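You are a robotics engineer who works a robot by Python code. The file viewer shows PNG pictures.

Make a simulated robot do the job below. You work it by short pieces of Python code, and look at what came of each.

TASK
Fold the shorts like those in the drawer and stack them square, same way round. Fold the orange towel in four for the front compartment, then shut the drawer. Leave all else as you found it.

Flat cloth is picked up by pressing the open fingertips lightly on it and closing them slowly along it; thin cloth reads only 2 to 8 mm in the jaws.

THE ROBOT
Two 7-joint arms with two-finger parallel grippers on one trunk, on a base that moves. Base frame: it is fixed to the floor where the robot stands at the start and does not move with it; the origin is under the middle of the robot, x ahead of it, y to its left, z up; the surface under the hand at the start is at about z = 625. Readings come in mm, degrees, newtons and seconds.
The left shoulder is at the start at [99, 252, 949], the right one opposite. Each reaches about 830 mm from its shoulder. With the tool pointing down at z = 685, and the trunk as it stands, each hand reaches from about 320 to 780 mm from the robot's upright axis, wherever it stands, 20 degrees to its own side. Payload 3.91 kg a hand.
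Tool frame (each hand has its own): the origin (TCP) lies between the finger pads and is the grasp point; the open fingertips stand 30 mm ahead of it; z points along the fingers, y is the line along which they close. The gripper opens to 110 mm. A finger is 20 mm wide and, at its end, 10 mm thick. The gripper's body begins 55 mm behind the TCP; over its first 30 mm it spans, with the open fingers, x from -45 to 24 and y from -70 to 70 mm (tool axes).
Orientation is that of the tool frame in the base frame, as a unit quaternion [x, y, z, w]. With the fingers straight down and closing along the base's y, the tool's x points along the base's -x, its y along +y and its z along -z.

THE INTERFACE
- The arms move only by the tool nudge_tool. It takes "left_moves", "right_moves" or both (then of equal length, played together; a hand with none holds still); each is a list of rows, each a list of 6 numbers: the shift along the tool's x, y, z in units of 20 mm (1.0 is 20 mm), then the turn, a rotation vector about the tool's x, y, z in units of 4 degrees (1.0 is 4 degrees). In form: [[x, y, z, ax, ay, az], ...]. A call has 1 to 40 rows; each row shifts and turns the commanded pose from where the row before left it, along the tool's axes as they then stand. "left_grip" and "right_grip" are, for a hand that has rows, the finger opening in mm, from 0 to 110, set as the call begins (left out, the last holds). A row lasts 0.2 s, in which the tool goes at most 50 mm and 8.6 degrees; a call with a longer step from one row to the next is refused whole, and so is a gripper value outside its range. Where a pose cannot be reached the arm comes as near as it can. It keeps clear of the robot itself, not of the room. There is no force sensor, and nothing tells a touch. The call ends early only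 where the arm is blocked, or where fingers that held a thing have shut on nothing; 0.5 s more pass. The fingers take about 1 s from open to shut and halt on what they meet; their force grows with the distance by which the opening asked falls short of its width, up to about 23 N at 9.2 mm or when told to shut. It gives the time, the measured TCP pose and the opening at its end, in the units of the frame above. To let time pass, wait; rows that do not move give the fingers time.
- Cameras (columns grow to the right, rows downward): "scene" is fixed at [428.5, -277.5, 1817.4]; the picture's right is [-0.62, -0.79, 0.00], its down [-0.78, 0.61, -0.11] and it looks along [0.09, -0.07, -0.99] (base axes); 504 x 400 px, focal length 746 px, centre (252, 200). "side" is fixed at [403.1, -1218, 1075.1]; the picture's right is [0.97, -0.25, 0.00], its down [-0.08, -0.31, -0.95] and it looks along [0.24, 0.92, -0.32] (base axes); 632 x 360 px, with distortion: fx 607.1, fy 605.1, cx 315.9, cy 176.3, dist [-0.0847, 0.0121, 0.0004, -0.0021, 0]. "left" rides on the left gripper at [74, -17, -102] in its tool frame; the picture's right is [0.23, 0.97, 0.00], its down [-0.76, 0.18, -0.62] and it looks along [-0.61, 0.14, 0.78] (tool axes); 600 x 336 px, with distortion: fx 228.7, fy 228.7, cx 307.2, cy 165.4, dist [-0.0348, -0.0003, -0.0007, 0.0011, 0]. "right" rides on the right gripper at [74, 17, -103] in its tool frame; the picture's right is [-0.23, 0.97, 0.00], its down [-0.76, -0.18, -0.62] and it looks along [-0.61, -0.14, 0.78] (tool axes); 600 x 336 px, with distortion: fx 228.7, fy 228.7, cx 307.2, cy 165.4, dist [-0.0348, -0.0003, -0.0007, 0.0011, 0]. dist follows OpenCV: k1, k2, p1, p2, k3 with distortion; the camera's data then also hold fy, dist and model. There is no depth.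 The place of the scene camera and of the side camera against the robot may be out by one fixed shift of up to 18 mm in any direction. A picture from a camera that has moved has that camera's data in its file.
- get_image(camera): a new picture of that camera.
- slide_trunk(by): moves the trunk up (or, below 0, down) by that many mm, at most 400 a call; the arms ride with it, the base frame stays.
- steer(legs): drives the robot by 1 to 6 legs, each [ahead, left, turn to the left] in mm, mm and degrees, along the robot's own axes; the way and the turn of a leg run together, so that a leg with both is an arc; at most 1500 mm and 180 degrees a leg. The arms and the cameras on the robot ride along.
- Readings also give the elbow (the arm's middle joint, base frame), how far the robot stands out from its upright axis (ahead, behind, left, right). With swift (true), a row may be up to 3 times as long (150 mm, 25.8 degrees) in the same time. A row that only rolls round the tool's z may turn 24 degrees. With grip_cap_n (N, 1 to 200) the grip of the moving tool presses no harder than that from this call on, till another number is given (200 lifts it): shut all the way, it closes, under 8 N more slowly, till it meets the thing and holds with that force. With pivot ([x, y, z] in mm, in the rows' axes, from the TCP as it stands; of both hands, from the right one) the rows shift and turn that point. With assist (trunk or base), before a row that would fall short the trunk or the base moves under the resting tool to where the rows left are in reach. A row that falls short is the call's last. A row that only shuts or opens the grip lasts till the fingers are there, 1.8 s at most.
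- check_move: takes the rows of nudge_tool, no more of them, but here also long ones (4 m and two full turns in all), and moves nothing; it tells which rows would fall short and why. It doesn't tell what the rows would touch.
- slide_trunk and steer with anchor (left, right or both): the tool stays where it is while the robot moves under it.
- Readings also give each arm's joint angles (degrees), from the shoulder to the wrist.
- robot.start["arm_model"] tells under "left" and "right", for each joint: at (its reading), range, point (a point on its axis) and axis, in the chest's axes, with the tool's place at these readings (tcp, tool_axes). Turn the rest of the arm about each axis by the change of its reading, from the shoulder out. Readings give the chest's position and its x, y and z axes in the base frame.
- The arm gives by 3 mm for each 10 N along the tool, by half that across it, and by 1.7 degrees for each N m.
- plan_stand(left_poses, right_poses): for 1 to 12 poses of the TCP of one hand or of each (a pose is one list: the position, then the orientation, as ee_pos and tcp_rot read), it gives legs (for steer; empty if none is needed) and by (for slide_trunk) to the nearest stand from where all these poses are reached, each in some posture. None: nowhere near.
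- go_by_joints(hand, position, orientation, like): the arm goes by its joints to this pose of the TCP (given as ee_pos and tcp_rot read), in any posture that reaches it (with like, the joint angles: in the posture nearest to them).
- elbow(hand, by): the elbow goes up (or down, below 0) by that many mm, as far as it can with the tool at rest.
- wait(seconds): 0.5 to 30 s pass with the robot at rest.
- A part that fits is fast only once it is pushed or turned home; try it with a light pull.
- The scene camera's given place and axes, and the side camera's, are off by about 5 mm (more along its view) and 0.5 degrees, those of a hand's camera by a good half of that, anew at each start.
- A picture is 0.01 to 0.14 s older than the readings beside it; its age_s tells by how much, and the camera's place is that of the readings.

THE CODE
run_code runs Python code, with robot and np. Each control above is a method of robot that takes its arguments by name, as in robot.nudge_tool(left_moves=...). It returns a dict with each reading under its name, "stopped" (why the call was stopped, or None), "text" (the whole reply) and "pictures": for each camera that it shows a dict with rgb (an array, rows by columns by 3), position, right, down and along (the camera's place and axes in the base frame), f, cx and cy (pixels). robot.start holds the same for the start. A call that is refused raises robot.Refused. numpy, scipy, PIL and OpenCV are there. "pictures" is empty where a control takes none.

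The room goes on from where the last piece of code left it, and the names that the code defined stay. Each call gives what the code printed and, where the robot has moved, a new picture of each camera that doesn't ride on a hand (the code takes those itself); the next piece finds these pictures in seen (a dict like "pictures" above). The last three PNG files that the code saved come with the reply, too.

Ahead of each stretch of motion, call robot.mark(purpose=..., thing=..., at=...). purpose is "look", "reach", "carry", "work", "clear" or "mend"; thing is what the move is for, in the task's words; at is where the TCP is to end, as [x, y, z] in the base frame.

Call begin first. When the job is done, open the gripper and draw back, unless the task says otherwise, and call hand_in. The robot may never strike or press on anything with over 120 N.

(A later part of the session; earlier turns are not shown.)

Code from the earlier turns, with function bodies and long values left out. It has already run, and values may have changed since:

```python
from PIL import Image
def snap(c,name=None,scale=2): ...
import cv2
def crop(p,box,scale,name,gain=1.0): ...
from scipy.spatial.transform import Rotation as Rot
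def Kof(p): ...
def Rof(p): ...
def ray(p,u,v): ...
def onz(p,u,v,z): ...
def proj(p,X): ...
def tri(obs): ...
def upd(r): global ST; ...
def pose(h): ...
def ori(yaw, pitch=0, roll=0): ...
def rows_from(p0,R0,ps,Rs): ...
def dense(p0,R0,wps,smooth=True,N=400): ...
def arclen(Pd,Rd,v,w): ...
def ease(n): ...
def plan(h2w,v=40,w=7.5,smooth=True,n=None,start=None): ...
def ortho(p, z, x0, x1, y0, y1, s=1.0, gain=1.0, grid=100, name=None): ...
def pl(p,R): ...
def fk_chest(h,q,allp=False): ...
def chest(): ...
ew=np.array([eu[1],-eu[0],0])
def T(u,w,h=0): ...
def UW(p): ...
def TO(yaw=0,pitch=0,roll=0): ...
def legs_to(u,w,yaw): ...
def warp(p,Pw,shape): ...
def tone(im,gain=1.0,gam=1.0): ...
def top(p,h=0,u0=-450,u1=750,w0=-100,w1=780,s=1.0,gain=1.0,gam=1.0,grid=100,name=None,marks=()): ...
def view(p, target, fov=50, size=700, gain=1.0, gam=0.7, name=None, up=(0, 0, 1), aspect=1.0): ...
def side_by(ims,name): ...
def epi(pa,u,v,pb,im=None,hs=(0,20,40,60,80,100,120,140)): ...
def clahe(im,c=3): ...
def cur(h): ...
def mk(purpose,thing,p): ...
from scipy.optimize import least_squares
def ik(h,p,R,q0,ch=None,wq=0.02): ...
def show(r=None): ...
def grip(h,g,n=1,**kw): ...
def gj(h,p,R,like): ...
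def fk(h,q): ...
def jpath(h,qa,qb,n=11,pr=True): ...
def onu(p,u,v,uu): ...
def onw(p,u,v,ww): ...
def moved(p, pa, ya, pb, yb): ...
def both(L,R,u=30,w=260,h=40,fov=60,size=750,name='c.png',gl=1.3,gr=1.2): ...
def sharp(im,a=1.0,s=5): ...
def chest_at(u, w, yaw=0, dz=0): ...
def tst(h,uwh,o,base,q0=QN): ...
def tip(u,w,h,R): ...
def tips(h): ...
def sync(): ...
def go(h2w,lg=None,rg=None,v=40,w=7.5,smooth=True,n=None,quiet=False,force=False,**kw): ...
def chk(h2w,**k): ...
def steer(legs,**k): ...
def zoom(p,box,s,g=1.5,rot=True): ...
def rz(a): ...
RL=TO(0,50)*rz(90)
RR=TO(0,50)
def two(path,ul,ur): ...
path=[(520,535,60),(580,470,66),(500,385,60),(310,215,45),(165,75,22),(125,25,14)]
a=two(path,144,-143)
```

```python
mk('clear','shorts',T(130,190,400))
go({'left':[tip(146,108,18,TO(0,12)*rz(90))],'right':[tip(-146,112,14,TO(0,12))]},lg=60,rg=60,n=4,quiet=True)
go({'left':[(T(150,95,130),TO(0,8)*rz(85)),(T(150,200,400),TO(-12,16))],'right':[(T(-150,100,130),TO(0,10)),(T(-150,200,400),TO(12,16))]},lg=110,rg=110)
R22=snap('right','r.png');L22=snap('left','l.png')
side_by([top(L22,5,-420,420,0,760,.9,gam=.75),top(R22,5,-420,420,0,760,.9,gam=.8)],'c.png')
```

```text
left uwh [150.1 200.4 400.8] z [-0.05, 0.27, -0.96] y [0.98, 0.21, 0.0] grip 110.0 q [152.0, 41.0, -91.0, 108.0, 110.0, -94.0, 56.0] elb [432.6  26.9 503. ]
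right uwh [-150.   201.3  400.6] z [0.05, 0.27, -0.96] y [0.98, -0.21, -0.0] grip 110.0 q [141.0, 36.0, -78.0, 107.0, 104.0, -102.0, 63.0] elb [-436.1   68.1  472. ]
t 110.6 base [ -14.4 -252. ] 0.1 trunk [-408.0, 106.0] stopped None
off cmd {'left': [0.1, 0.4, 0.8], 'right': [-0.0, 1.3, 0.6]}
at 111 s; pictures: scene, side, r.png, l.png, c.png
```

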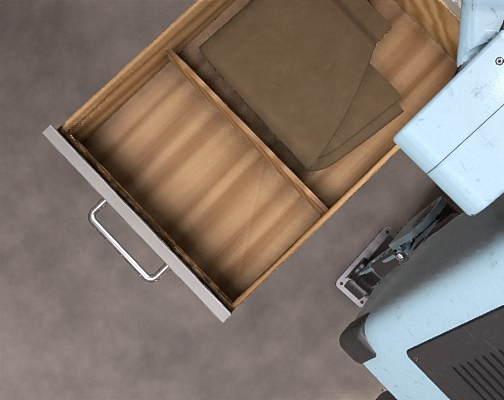

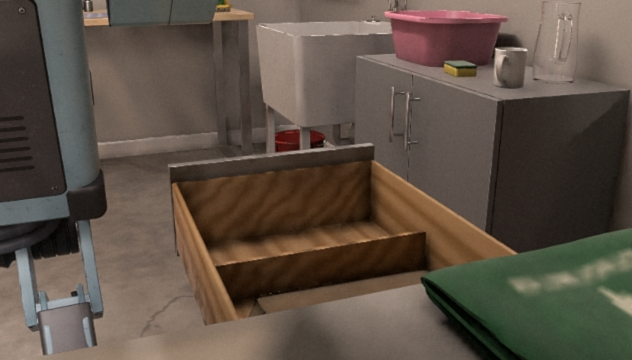

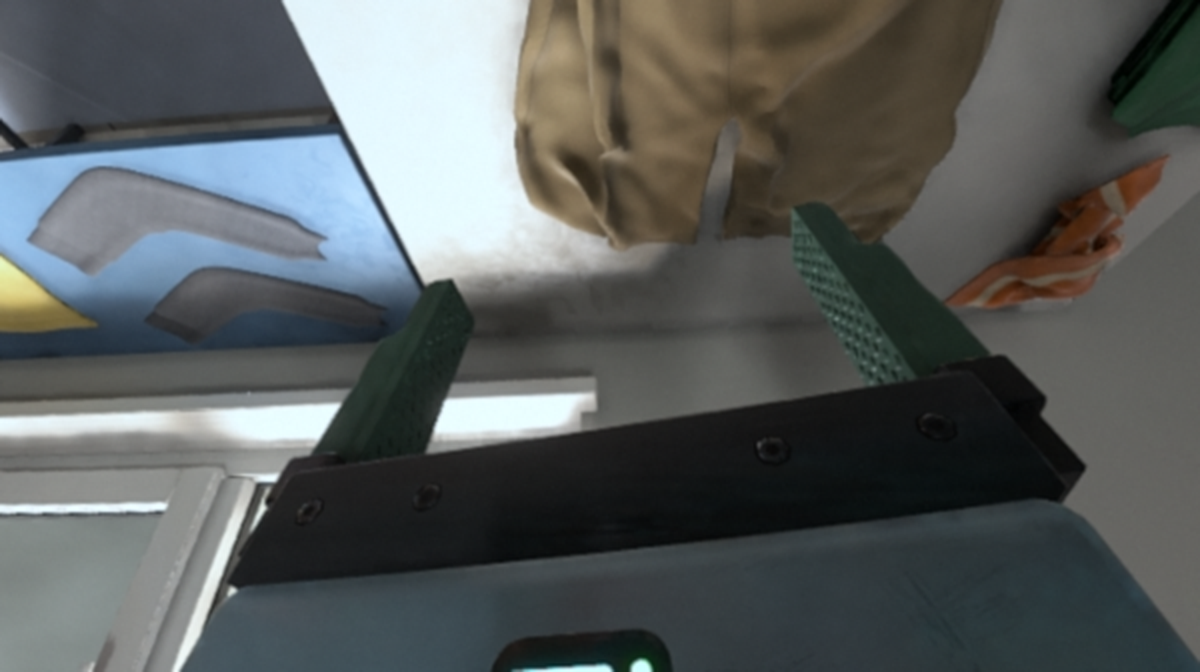

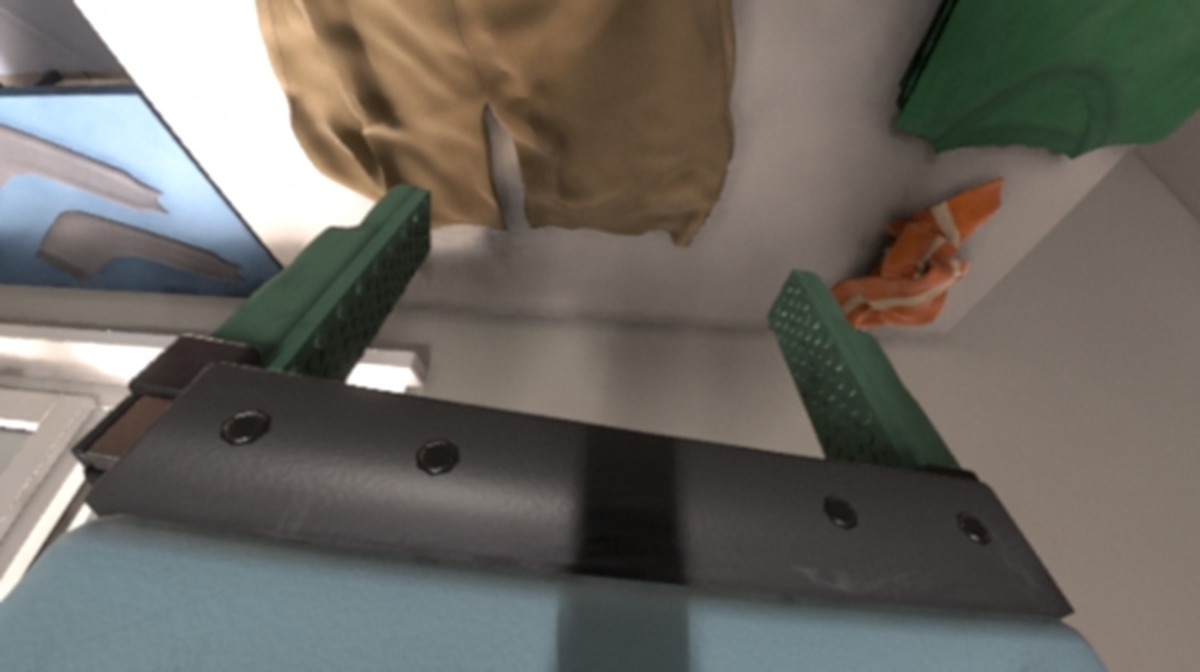

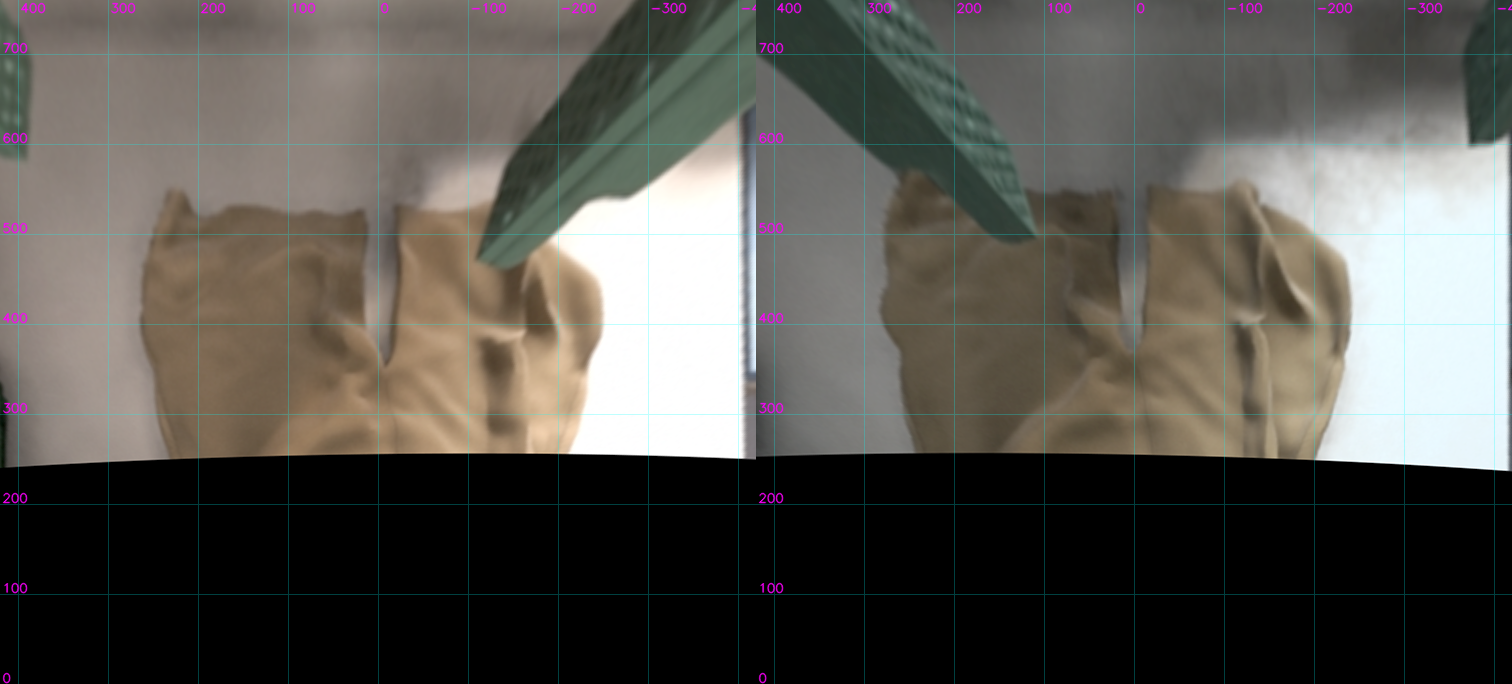

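```python
LI={k:v for k,v in globals().items() if k[0]=='L' and k[1:].isdigit() and isinstance(v,dict)}
RI={k:v for k,v in globals().items() if k[0]=='R' and k[1:].isdigit() and isinstance(v,dict) and 'rgb' in v}
ALL={**LI,**RI}; ALL.pop('R1')
print(list(ALL))
sift=cv2.SIFT_create(contrastThreshold=0.015)
def feats(k,p):
    im=cv2.resize(p['rgb'],None,fx=2,fy=2,interpolation=cv2.INTER_CUBIC); g=cv2.createCLAHE(2,(4,4)).apply(cv2.cvtColor(im,cv2.COLOR_RGB2GRAY))
    m=np.full(g.shape,255,np.uint8)
    poly=[(0,600),(80,480),(75,440),(180,330),(990,470),(1085,610),(1085,672),(0,672)] if k[0]=='L' else [(180,672),(228,570),(285,450),(1000,345),(1095,465),(1200,660),(1200,672)]
    cv2.fillPoly(m,[np.array(poly)],0); m=cv2.erode(m,np.ones((21,21),np.uint8))
    kp,d=sift.detectAndCompute(g,m); return np.array([x.pt for x in kp])/2-0.25,d
FE={k:feats(k,p) for k,p in ALL.items()}
def nrm(p,uv):
    K,d=Kof(p); n=cv2.undistortPoints(uv.reshape(-1,1,2).astype(float),K,d)[:,0]; n=np.c_[n,np.ones(len(n))]; return n/np.linalg.norm(n,axis=1,keepdims=True)
bf=cv2.BFMatcher(); MT=[]
ks=list(ALL)
def pairgeo(oa,ra,ob,rb):
    b=ob-oa; b=b/np.linalg.norm(b); na=np.cross(b,ra); nb=np.cross(b,rb)
    return (na*rb).sum(1)/np.sqrt((na*na).sum(1)+(nb*nb).sum(1))
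for i,a in enumerate(ks):
    for b in ks[i+1:]:
        pa,pb=ALL[a],ALL[b]; oa,ob=np.array(pa['position']),np.array(pb['position'])
        if np.linalg.norm(oa-ob)<60: continue
        ms=[m for m,n in bf.knnMatch(FE[a][1],FE[b][1],k=2) if m.distance<.72*n.distance]
        if not ms: continue
        ua=FE[a][0][[m.queryIdx for m in ms]]; ub=FE[b][0][[m.trainIdx for m in ms]]
        na,nb=nrm(pa,ua),nrm(pb,ub); ra,rb=na@Rof(pa),nb@Rof(pb)
        e=pairgeo(oa,ra,ob,rb)
        for j in range(len(ms)):
            if abs(e[j])>.03 or (a[0]==b[0] and np.linalg.norm(ua[j]-ub[j])<3): continue
            A=np.c_[ra[j],-rb[j]]; t=np.linalg.lstsq(A,ob-oa,rcond=None)[0]
            if min(t)<150 or max(t)>4000: continue
            X=UW(oa+t[0]*ra[j])
            if -330<X[0]<330 and -250<X[1]<620 and X[2]>-60: continue
            MT.append((a,b,na[j],nb[j],X,e[j]))
print(len(MT),{t:sum(m[0][0]+m[1][0]==t for m in MT) for t in('LL','LR','RR')})
```

```text
['L2', 'L3', 'L4', 'L5', 'L6', 'L7', 'L8', 'L9', 'L10', 'L11', 'L12', 'L14', 'L15', 'L16', 'L17', 'L18', 'L19', 'L20', 'L21', 'L22', 'R2', 'R3', 'R4', 'R5', 'R8', 'R9', 'R10', 'R11', 'R12', 'R13', 'R14', 'R15', 'R16', 'R17', 'R18', 'R19', 'R20', 'R21', 'R22']
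808 {'LL': 347, 'LR': 172, 'RR': 289}
at 111 s; pictures: none, as the robot has not moved
```

```python
AR={k:(np.array(p['position']),Rof(p)) for k,p in ALL.items()}
OA=np.array([AR[m[0]][0] for m in MT]);OB=np.array([AR[m[1]][0] for m in MT]);RA=np.array([AR[m[0]][1] for m in MT]);RB=np.array([AR[m[1]][1] for m in MT])
NA=np.array([m[2] for m in MT]);NB=np.array([m[3] for m in MT]);HA=np.array([m[0][0]=='R' for m in MT]).astype(int);HB=np.array([m[1][0]=='R' for m in MT]).astype(int)
def resid(x,prior=True):
    x=x.reshape(2,6); rv=np.radians(x[:,:3]); dt=x[:,3:]
    ra=np.einsum('ni,nij->nj',Rot.from_rotvec(rv[HA]).apply(NA),RA); rb=np.einsum('ni,nij->nj',Rot.from_rotvec(rv[HB]).apply(NB),RB)
    oa=OA+np.einsum('ni,nij->nj',dt[HA],RA); ob=OB+np.einsum('ni,nij->nj',dt[HB],RB)
    b=ob-oa;b/=np.linalg.norm(b,axis=1,keepdims=True); na=np.cross(b,ra);nb=np.cross(b,rb)
    e=(na*rb).sum(1)/np.sqrt((na*na).sum(1)+(nb*nb).sum(1))*229
    return np.concatenate([e,(x[:,:3]/.7).ravel(),(x[:,3:]/4).ravel()]) if prior else e
s=least_squares(resid,np.zeros(12),loss='cauchy',f_scale=.5)
print(np.round(s.x.reshape(2,6),2).tolist())
for x in(np.zeros(12),s.x):
    e=np.abs(resid(x,False)); print([np.round(np.median(e[(HA+HB)==k]),2) for k in range(3)])
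CAL={'left':s.x[:6],'right':s.x[6:]}
def fix(p,h):
    if p.get('fixed'): return p
    q=dict(p); R=Rof(p); x=CAL[h]; Rn=Rot.from_rotvec(np.radians(x[:3])).as_matrix().T@R
    q['position']=np.array(p['position'])+x[3:]@R; q['right'],q['down'],q['along']=Rn; q['fixed']=True; return q
side_by([top(fix(L22,'left'),5,-420,420,200,800,.9,gam=.75),top(fix(R22,'right'),5,-420,420,200,800,.9,gam=.8)],'c.png')
```

```text
[[-0.5, 0.2, 0.19, 1.87, 6.77, 9.12], [0.11, 0.17, -0.08, 1.03, -0.09, -2.0]]
[np.float64(0.45), np.float64(2.16), np.float64(0.45)]
[np.float64(0.42), np.float64(0.88), np.float64(0.38)]
at 111 s; pictures: c.png
```

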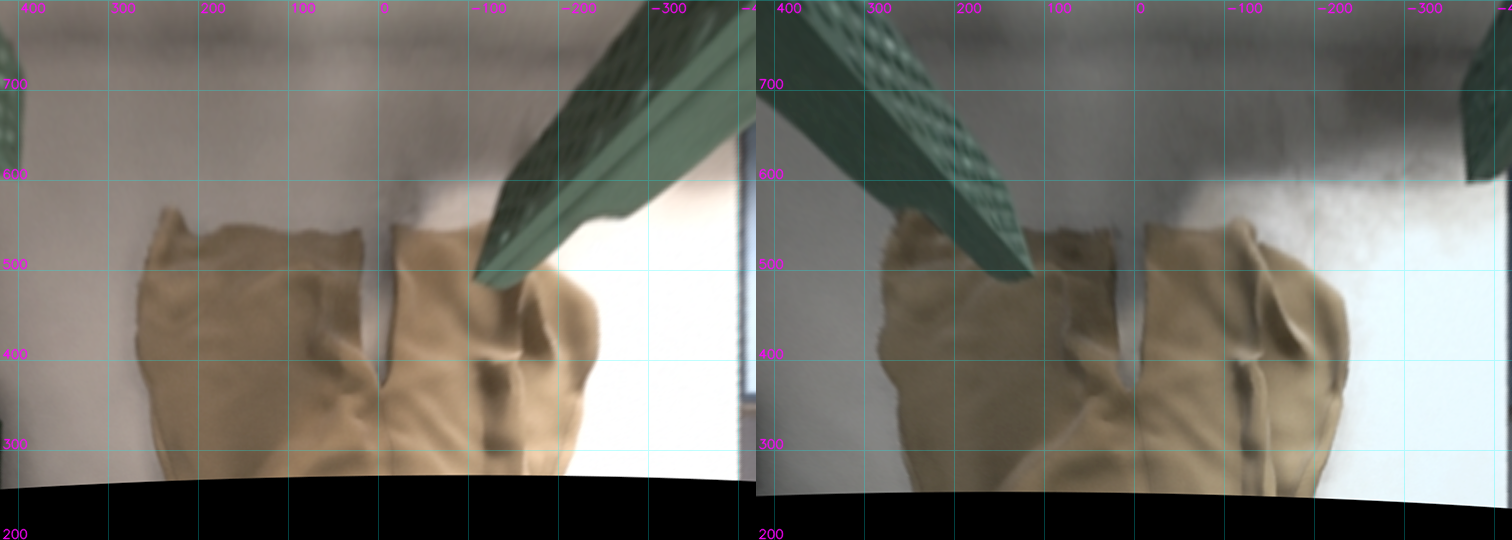

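```python
_snap=snap
def snap(c,name=None,scale=2):
    p=robot.get_image(camera=c)['pictures'][c]
    if name:
        im=p['rgb'][::-1,::-1] if c in('left','right') else p['rgb']
        Image.fromarray(cv2.resize(np.ascontiguousarray(im),None,fx=scale,fy=scale,interpolation=cv2.INTER_CUBIC)).save(name)
    return fix(p,c) if c in CAL else p
mk('reach','right leg of the shorts',T(-230,400,200))
go({'left':[(T(110,140,390),TO(-12,-2))],'right':[(T(-230,390,200),TO(0,20))]})
R23=snap('right','r.png');L23=snap('left')
top(L23,5,-330,330,30,620,1.6,gam=.75,grid=50,name='a.png'); top(R23,5,-380,20,280,620,2.5,gam=.8,grid=50,name='b.png')
```

```text
left uwh [110.4 140.6 390.6] z [0.01, -0.03, -1.0] y [0.98, 0.21, 0.0] grip 110.0 q [152.0, 33.0, -91.0, 106.0, 126.0, -100.0, 64.0] elb [393.2  48.  515. ]
right uwh [-229.3  390.1  199.7] z [-0.0, 0.34, -0.94] y [1.0, -0.0, -0.0] grip 110.0 q [120.0, 36.0, -90.0, 83.0, 78.0, -80.0, 49.0] elb [-436.3   98.3  361.1]
t 112.9 base [ -14.4 -252.1] 0.1 trunk [-408.0, 106.0] stopped None
off cmd {'left': [0.4, 0.6, 0.6], 'right': [0.7, 0.1, -0.3]}
at 113 s; pictures: scene, side, r.png, a.png, b.png
```

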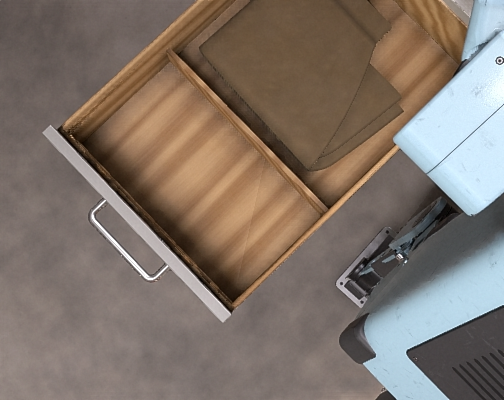

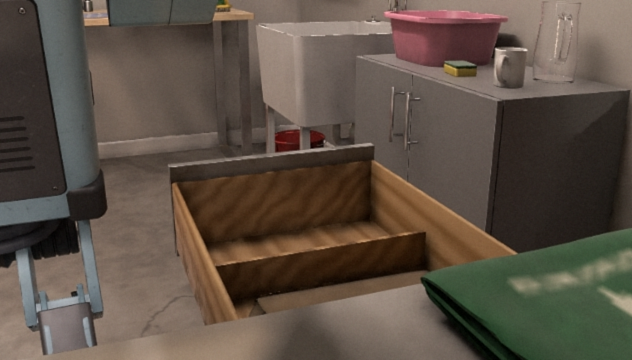

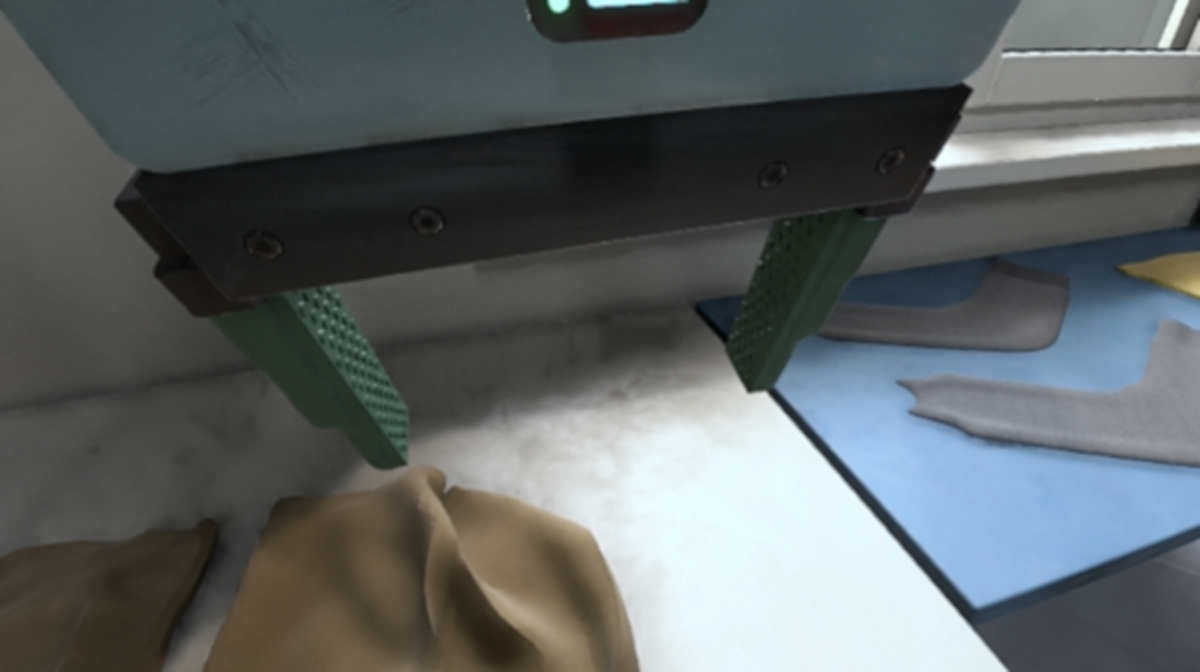

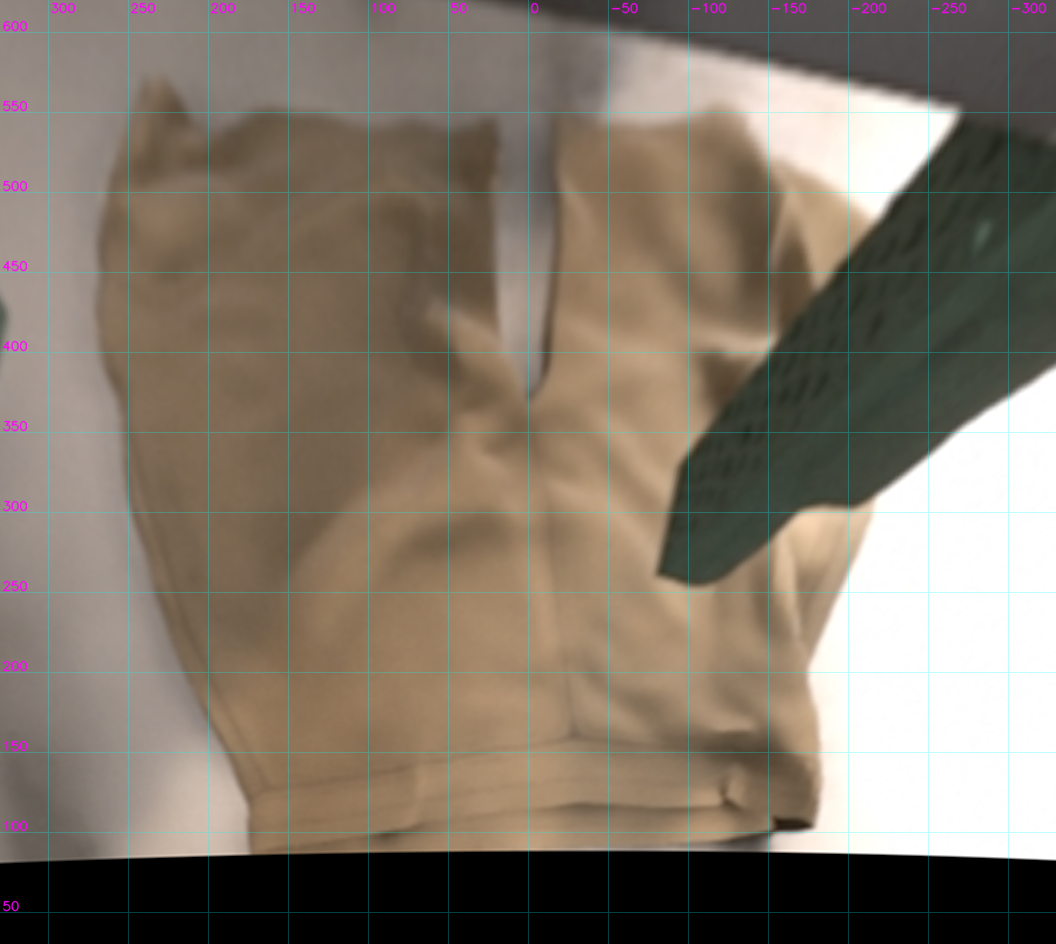

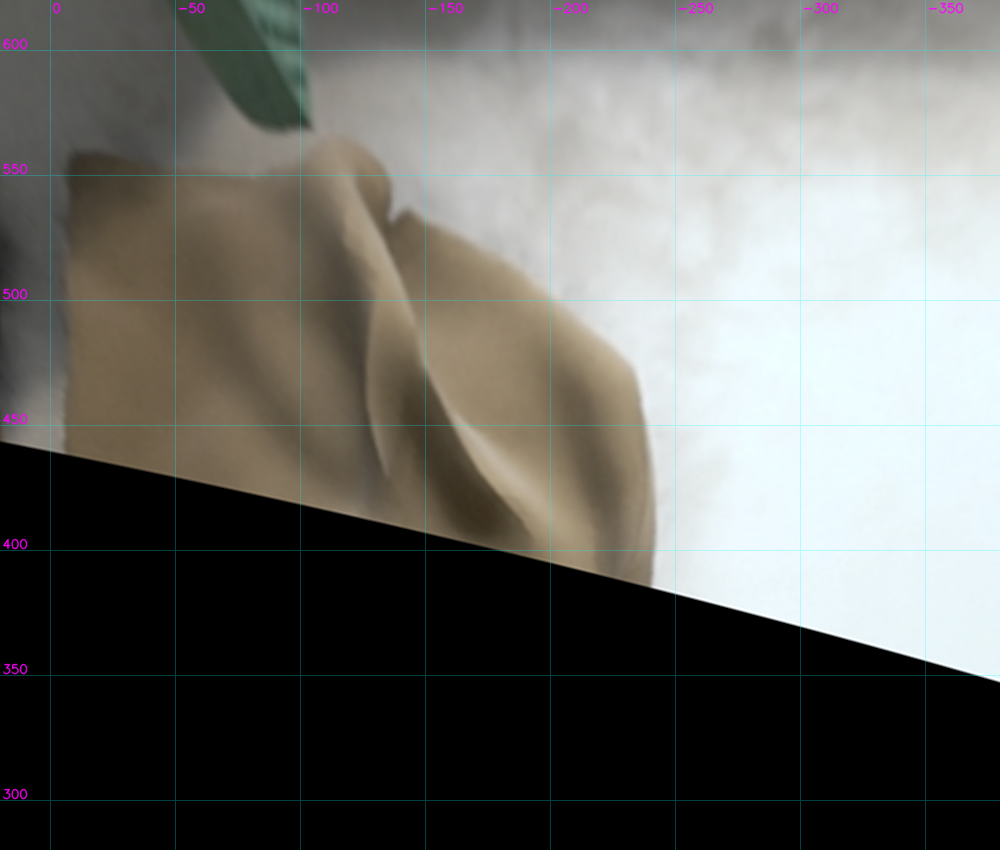

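```python
Rg=TO(0,22)
mk('reach','right leg of the shorts',tip(-222,428,3,Rg)[0])
go({'right':[tip(-222,425,50,Rg),tip(-222,428,3,Rg)]},rg=60,v=28)
print(tips('right')); snap('right','a.png')
grip('right',0)
snap('right','b.png')
mk('work','right leg of the shorts',tip(-205,440,120,TO(0,35))[0])
go({'right':[tip(-205,440,120,TO(0,35))]},v=25)
R24=snap('right');L24=snap('left')
v=view(L24,T(-150,400,40),50,800,1.2,up=ew,name='c.png')
```

```text
left uwh [109.9 139.  391.1] z [0.01, -0.03, -1.0] y [0.98, 0.21, 0.0] grip 110.0 q [152.0, 33.0, -91.0, 106.0, 126.0, -100.0, 64.0] elb [393.3  46.9 514.8]
right uwh [-221.1  416.6   35.9] z [0.01, 0.37, -0.93] y [1.0, 0.0, 0.01] grip 60.0 q [105.0, 30.0, -95.0, 72.0, 68.0, -62.0, 49.0] elb [-405.   108.4  283. ]
t 114.8 base [ -14.5 -252.2] 0.1 trunk [-408.0, 106.0] stopped None
off cmd {'right': [0.9, -0.2, 5.1]}
[-220.9  427.7    8. ]
grip [4.0] None
left uwh [110.2 140.  390.3] z [0.01, -0.03, -1.0] y [0.98, 0.21, 0.0] grip 110.0 q [152.0, 33.0, -91.0, 106.0, 126.0, -100.0, 64.0] elb [394.3  47.  513.9]
right uwh [-205.3  422.8  144.6] z [0.0, 0.58, -0.82] y [1.0, -0.0, 0.0] grip 3.8 q [114.0, 34.0, -94.0, 86.0, 58.0, -65.0, 60.0] elb [-428.6  103.3  327.9]
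t 121.7 base [ -14.4 -252. ] 0.1 trunk [-408.0, 106.0] stopped None
off cmd {'right': [-0.3, 0.0, 0.0]}
at 122 s; pictures: scene, side, a.png, b.png, c.png
```

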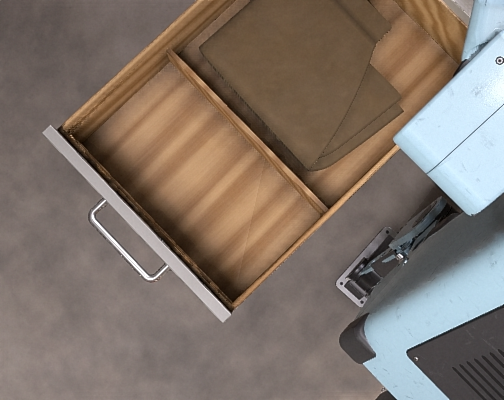

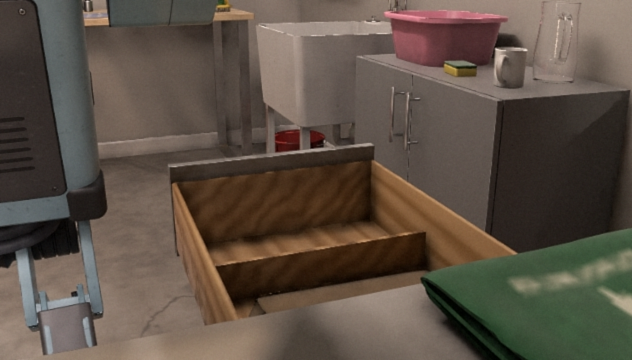

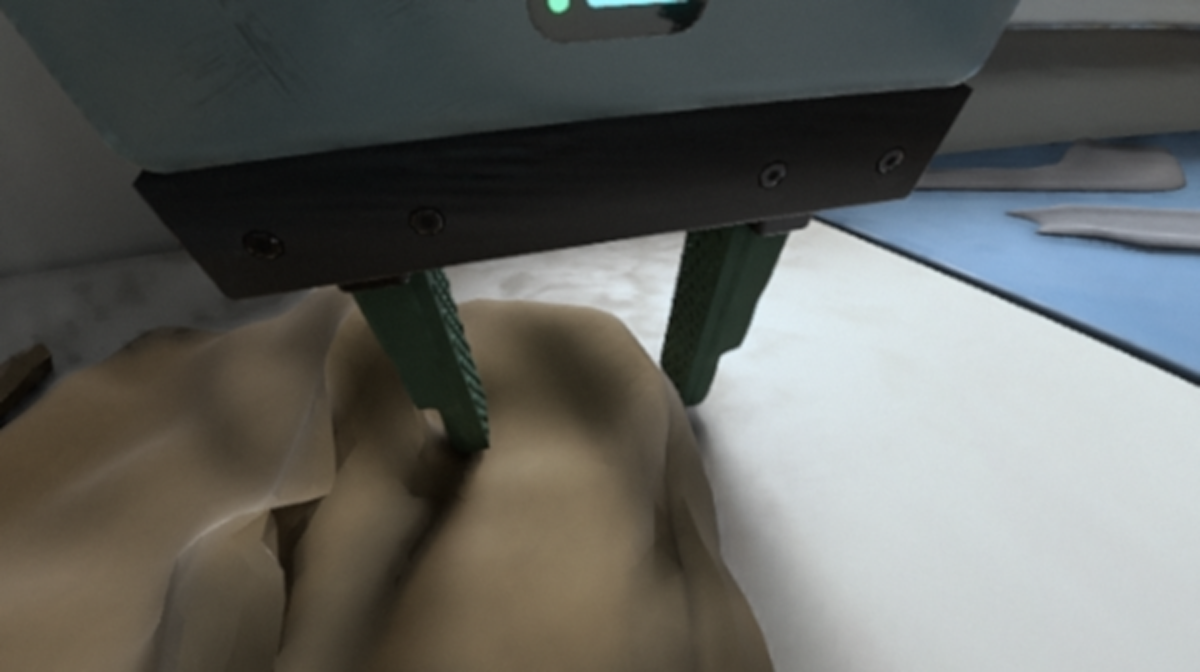

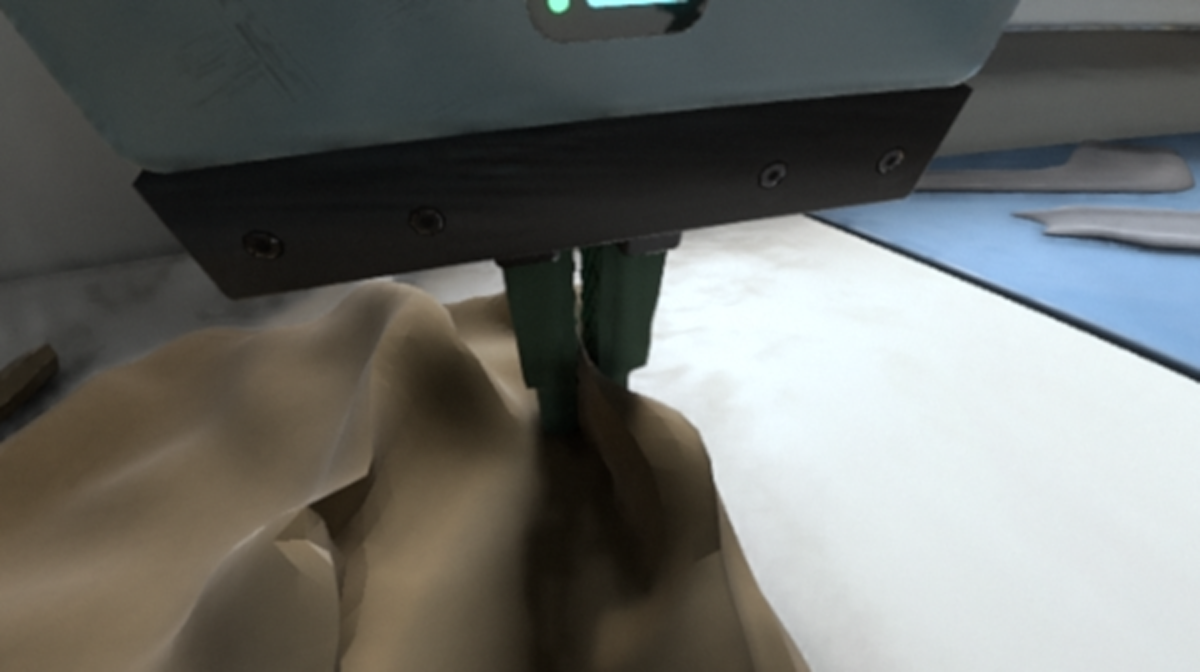

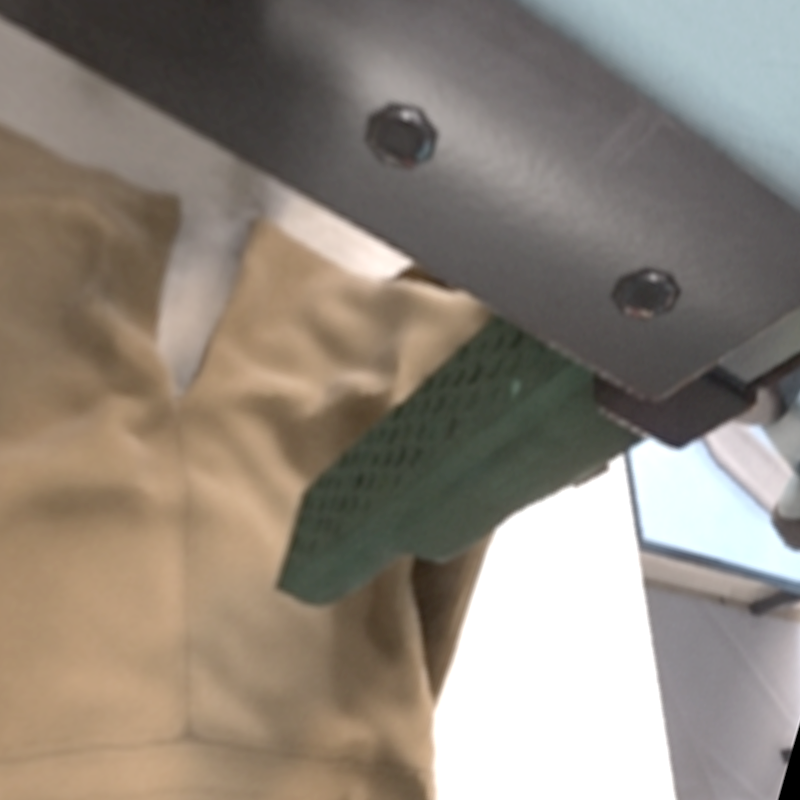

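```python
mk('reach','left leg of the shorts',T(170,330,280))
go({'left':[(T(170,330,280),TO(-62,24))]})
R24=snap('right','r.png');L24=snap('left','l.png')
v=view(L24,T(-150,450,50),50,800,1.2,name='c.png')
```

```text
left uwh [170.8 330.5 280.6] z [-0.36, 0.19, -0.91] y [0.47, 0.88, 0.0] grip 110.0 q [128.0, 42.0, -88.0, 89.0, 105.0, -77.0, -15.0] elb [440.5  67.9 394.9]
right uwh [-205.2  422.7  144.8] z [0.0, 0.57, -0.82] y [1.0, -0.0, 0.0] grip 3.8 q [114.0, 34.0, -94.0, 86.0, 58.0, -65.0, 60.0] elb [-428.6  103.3  327.9]
t 124.1 base [ -14.4 -252.1] 0.1 trunk [-408.0, 106.0] stopped None
off cmd {'left': [0.8, 0.5, 0.6]}
at 124 s; pictures: scene, side, r.png, l.png, c.png
```

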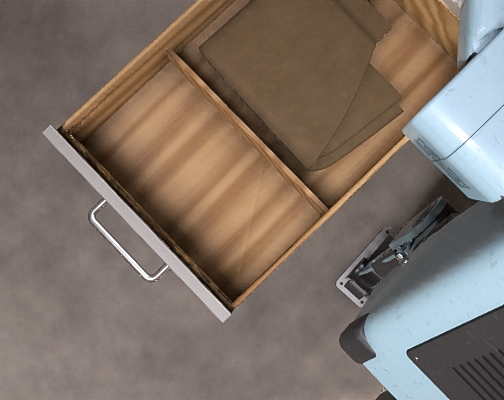

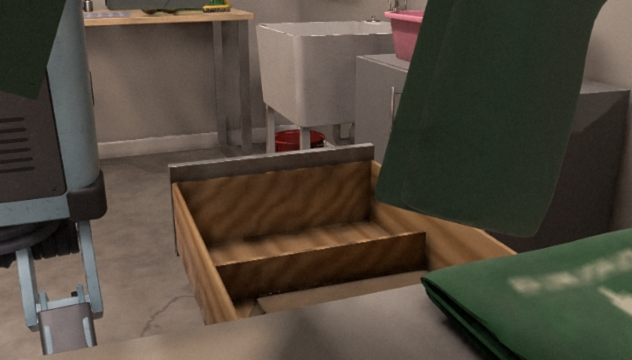

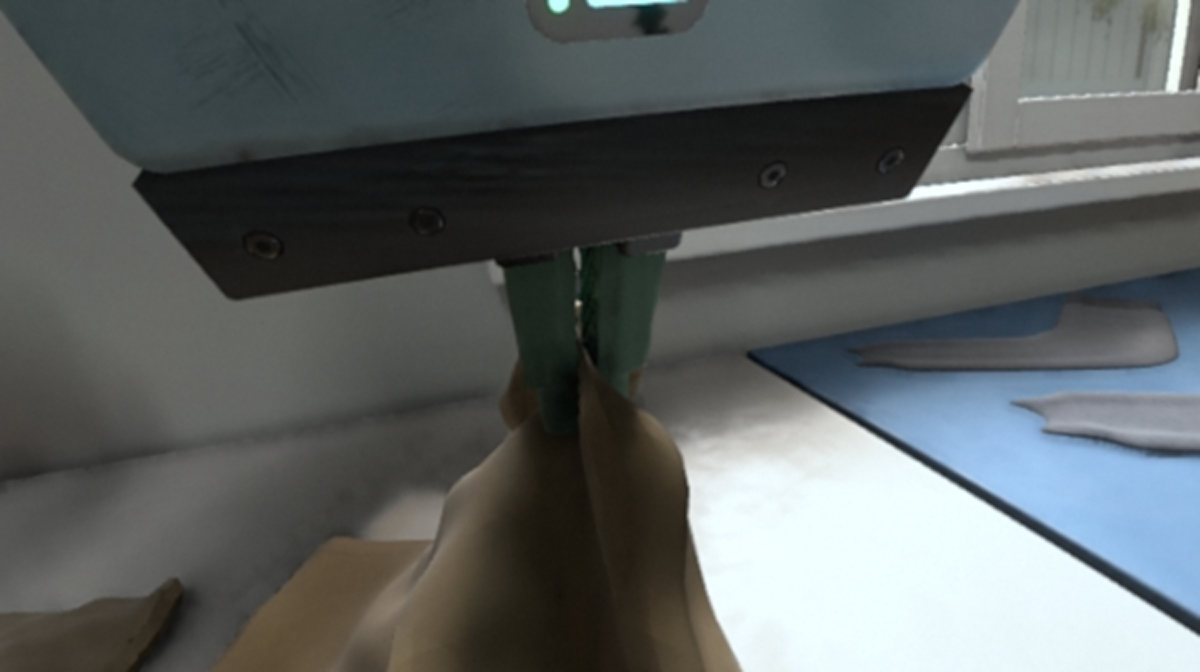

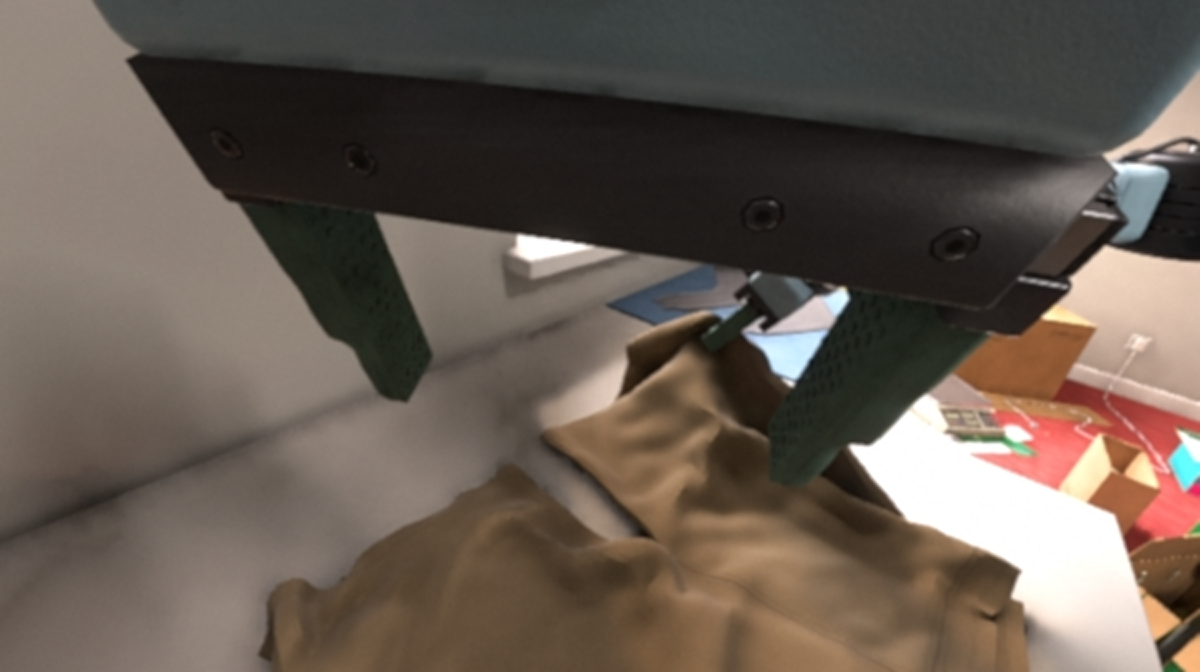

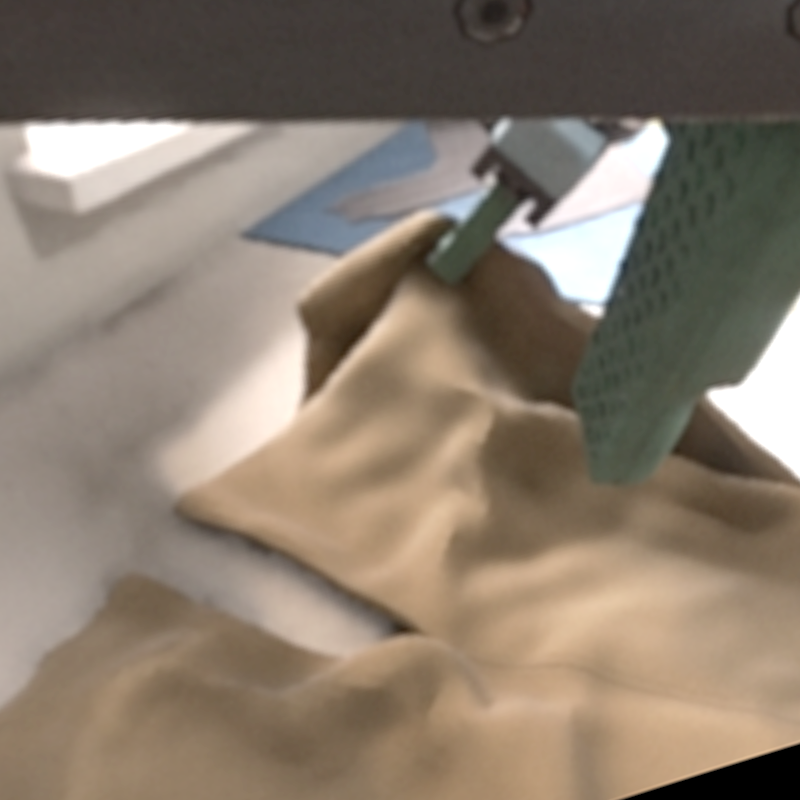

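```python
mk('work','right leg of the shorts',tip(-232,420,22,TO(0,48))[0])
go({'right':[tip(-218,470,135,TO(0,55)),tip(-222,440,70,TO(0,55)),tip(-232,420,22,TO(0,48))]},v=22,w=6)
R25=snap('right','r.png');L25=snap('left','l.png')
top(L25,5,-380,100,50,620,1.6,gam=.75,grid=50,name='a.png')
```

```text
left uwh [170.6 330.3 280.1] z [-0.36, 0.19, -0.91] y [0.47, 0.88, 0.0] grip 110.0 q [127.0, 42.0, -88.0, 89.0, 104.0, -77.0, -15.0] elb [440.4  67.9 395.9]
right uwh [-231.5  397.9   42. ] z [0.0, 0.74, -0.67] y [1.0, 0.0, 0.0] grip 3.8 q [101.0, 40.0, -99.0, 94.0, 26.0, -54.0, 81.0] elb [-459.7   72.8  268.2]
t 126.9 base [ -14.4 -252. ] 0.1 trunk [-408.0, 106.0] stopped None
off cmd {'right': [0.5, 0.2, -0.1]}
at 127 s; pictures: scene, side, r.png, l.png, a.png
```

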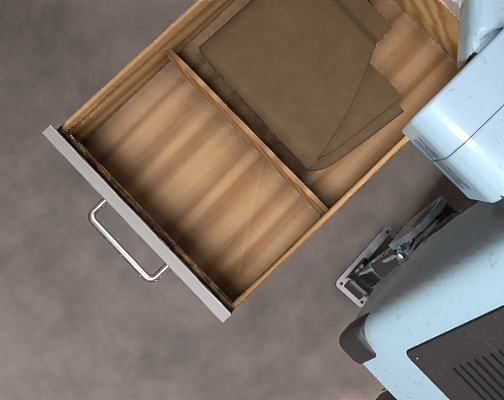

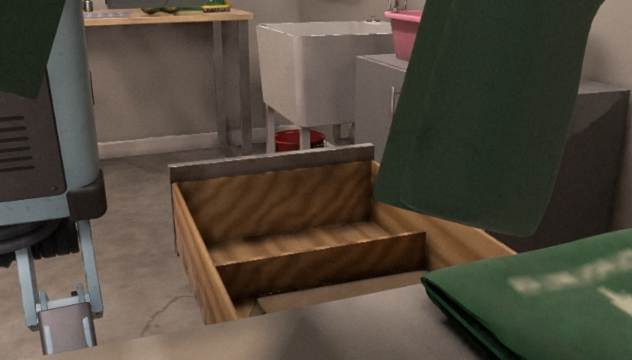

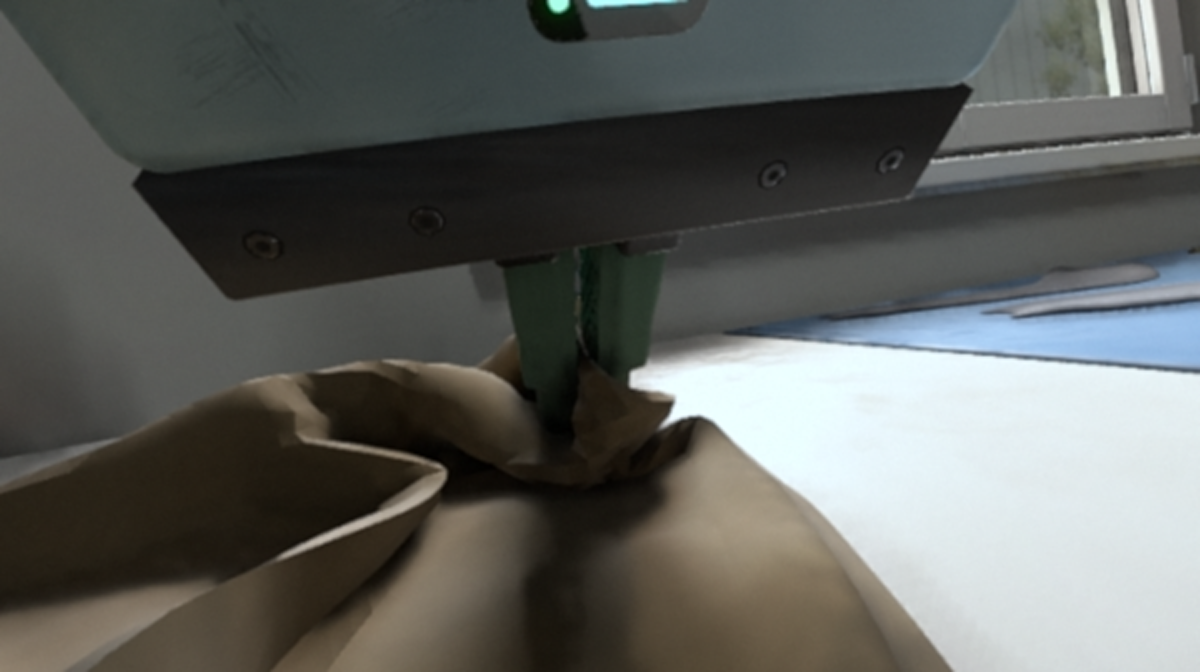

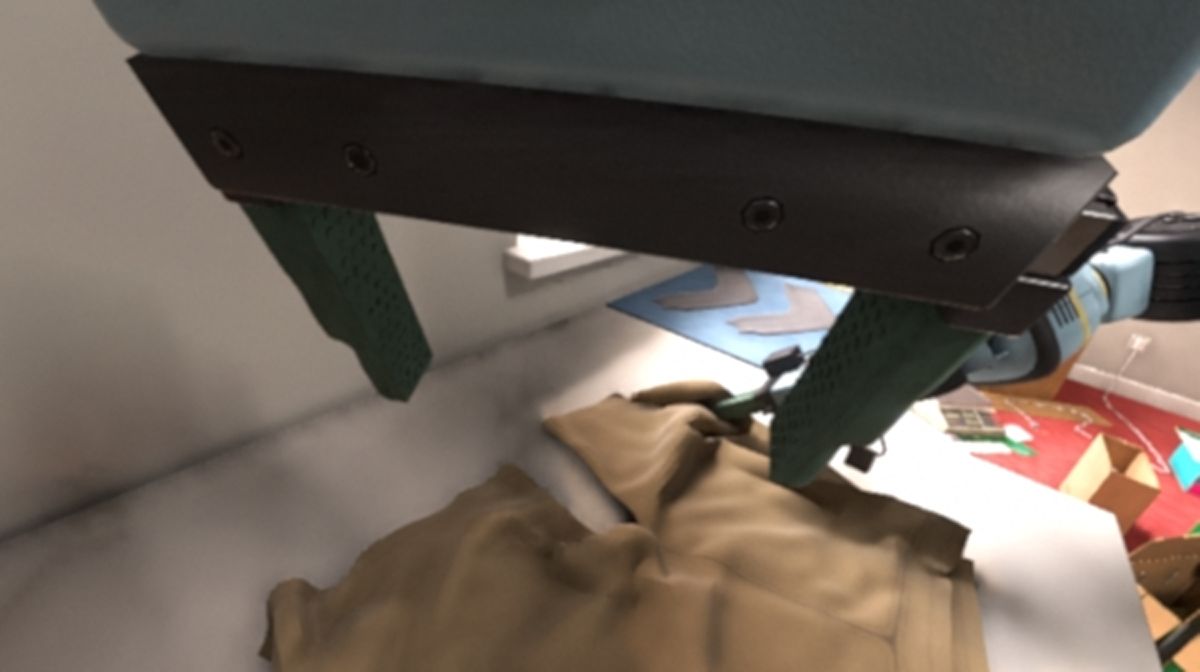

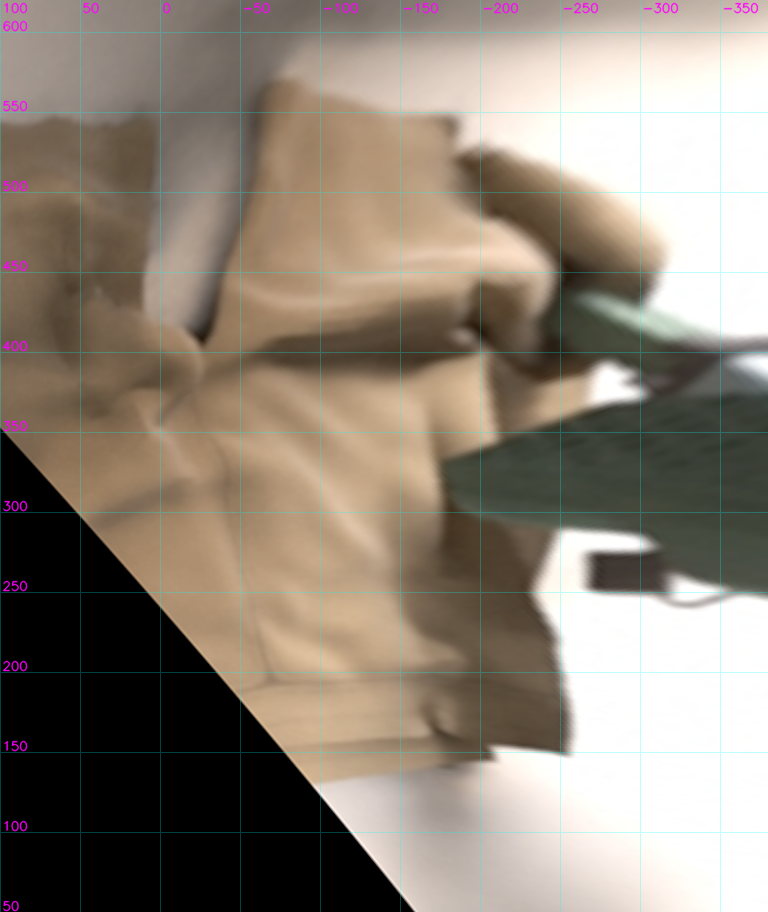

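```python
mk('work','right leg of the shorts',tip(-240,462,18,TO(0,35))[0])
go({'right':[tip(-240,462,18,TO(0,35))]},v=20,w=6,quiet=True)
grip('right',40)
mk('clear','right leg of the shorts',T(-260,440,200))
go({'right':[tip(-245,455,70,TO(0,30)),(T(-260,440,200),TO(10,15))]},rg=70)
R26=snap('right','r.png');L26=snap('left','l.png')
top(R26,5,-380,20,330,650,2.5,gam=.8,grid=50,name='b.png')
```

```text
grip [39.8] None
left uwh [170.3 330.4 279.8] z [-0.36, 0.19, -0.91] y [0.47, 0.88, 0.0] grip 110.0 q [127.0, 42.0, -88.0, 89.0, 104.0, -77.0, -15.0] elb [440.4  67.  396. ]
right uwh [-259.6  440.2  199.9] z [0.04, 0.25, -0.97] y [0.98, -0.18, -0.0] grip 69.8 q [121.0, 29.0, -92.0, 60.0, 88.0, -78.0, 22.0] elb [-402.7  115.   369. ]
t 130.3 base [ -14.4 -252. ] 0.1 trunk [-408.0, 106.0] stopped None
off cmd {'right': [0.4, 0.2, -0.1]}
at 130 s; pictures: scene, side, r.png, l.png, b.png
```

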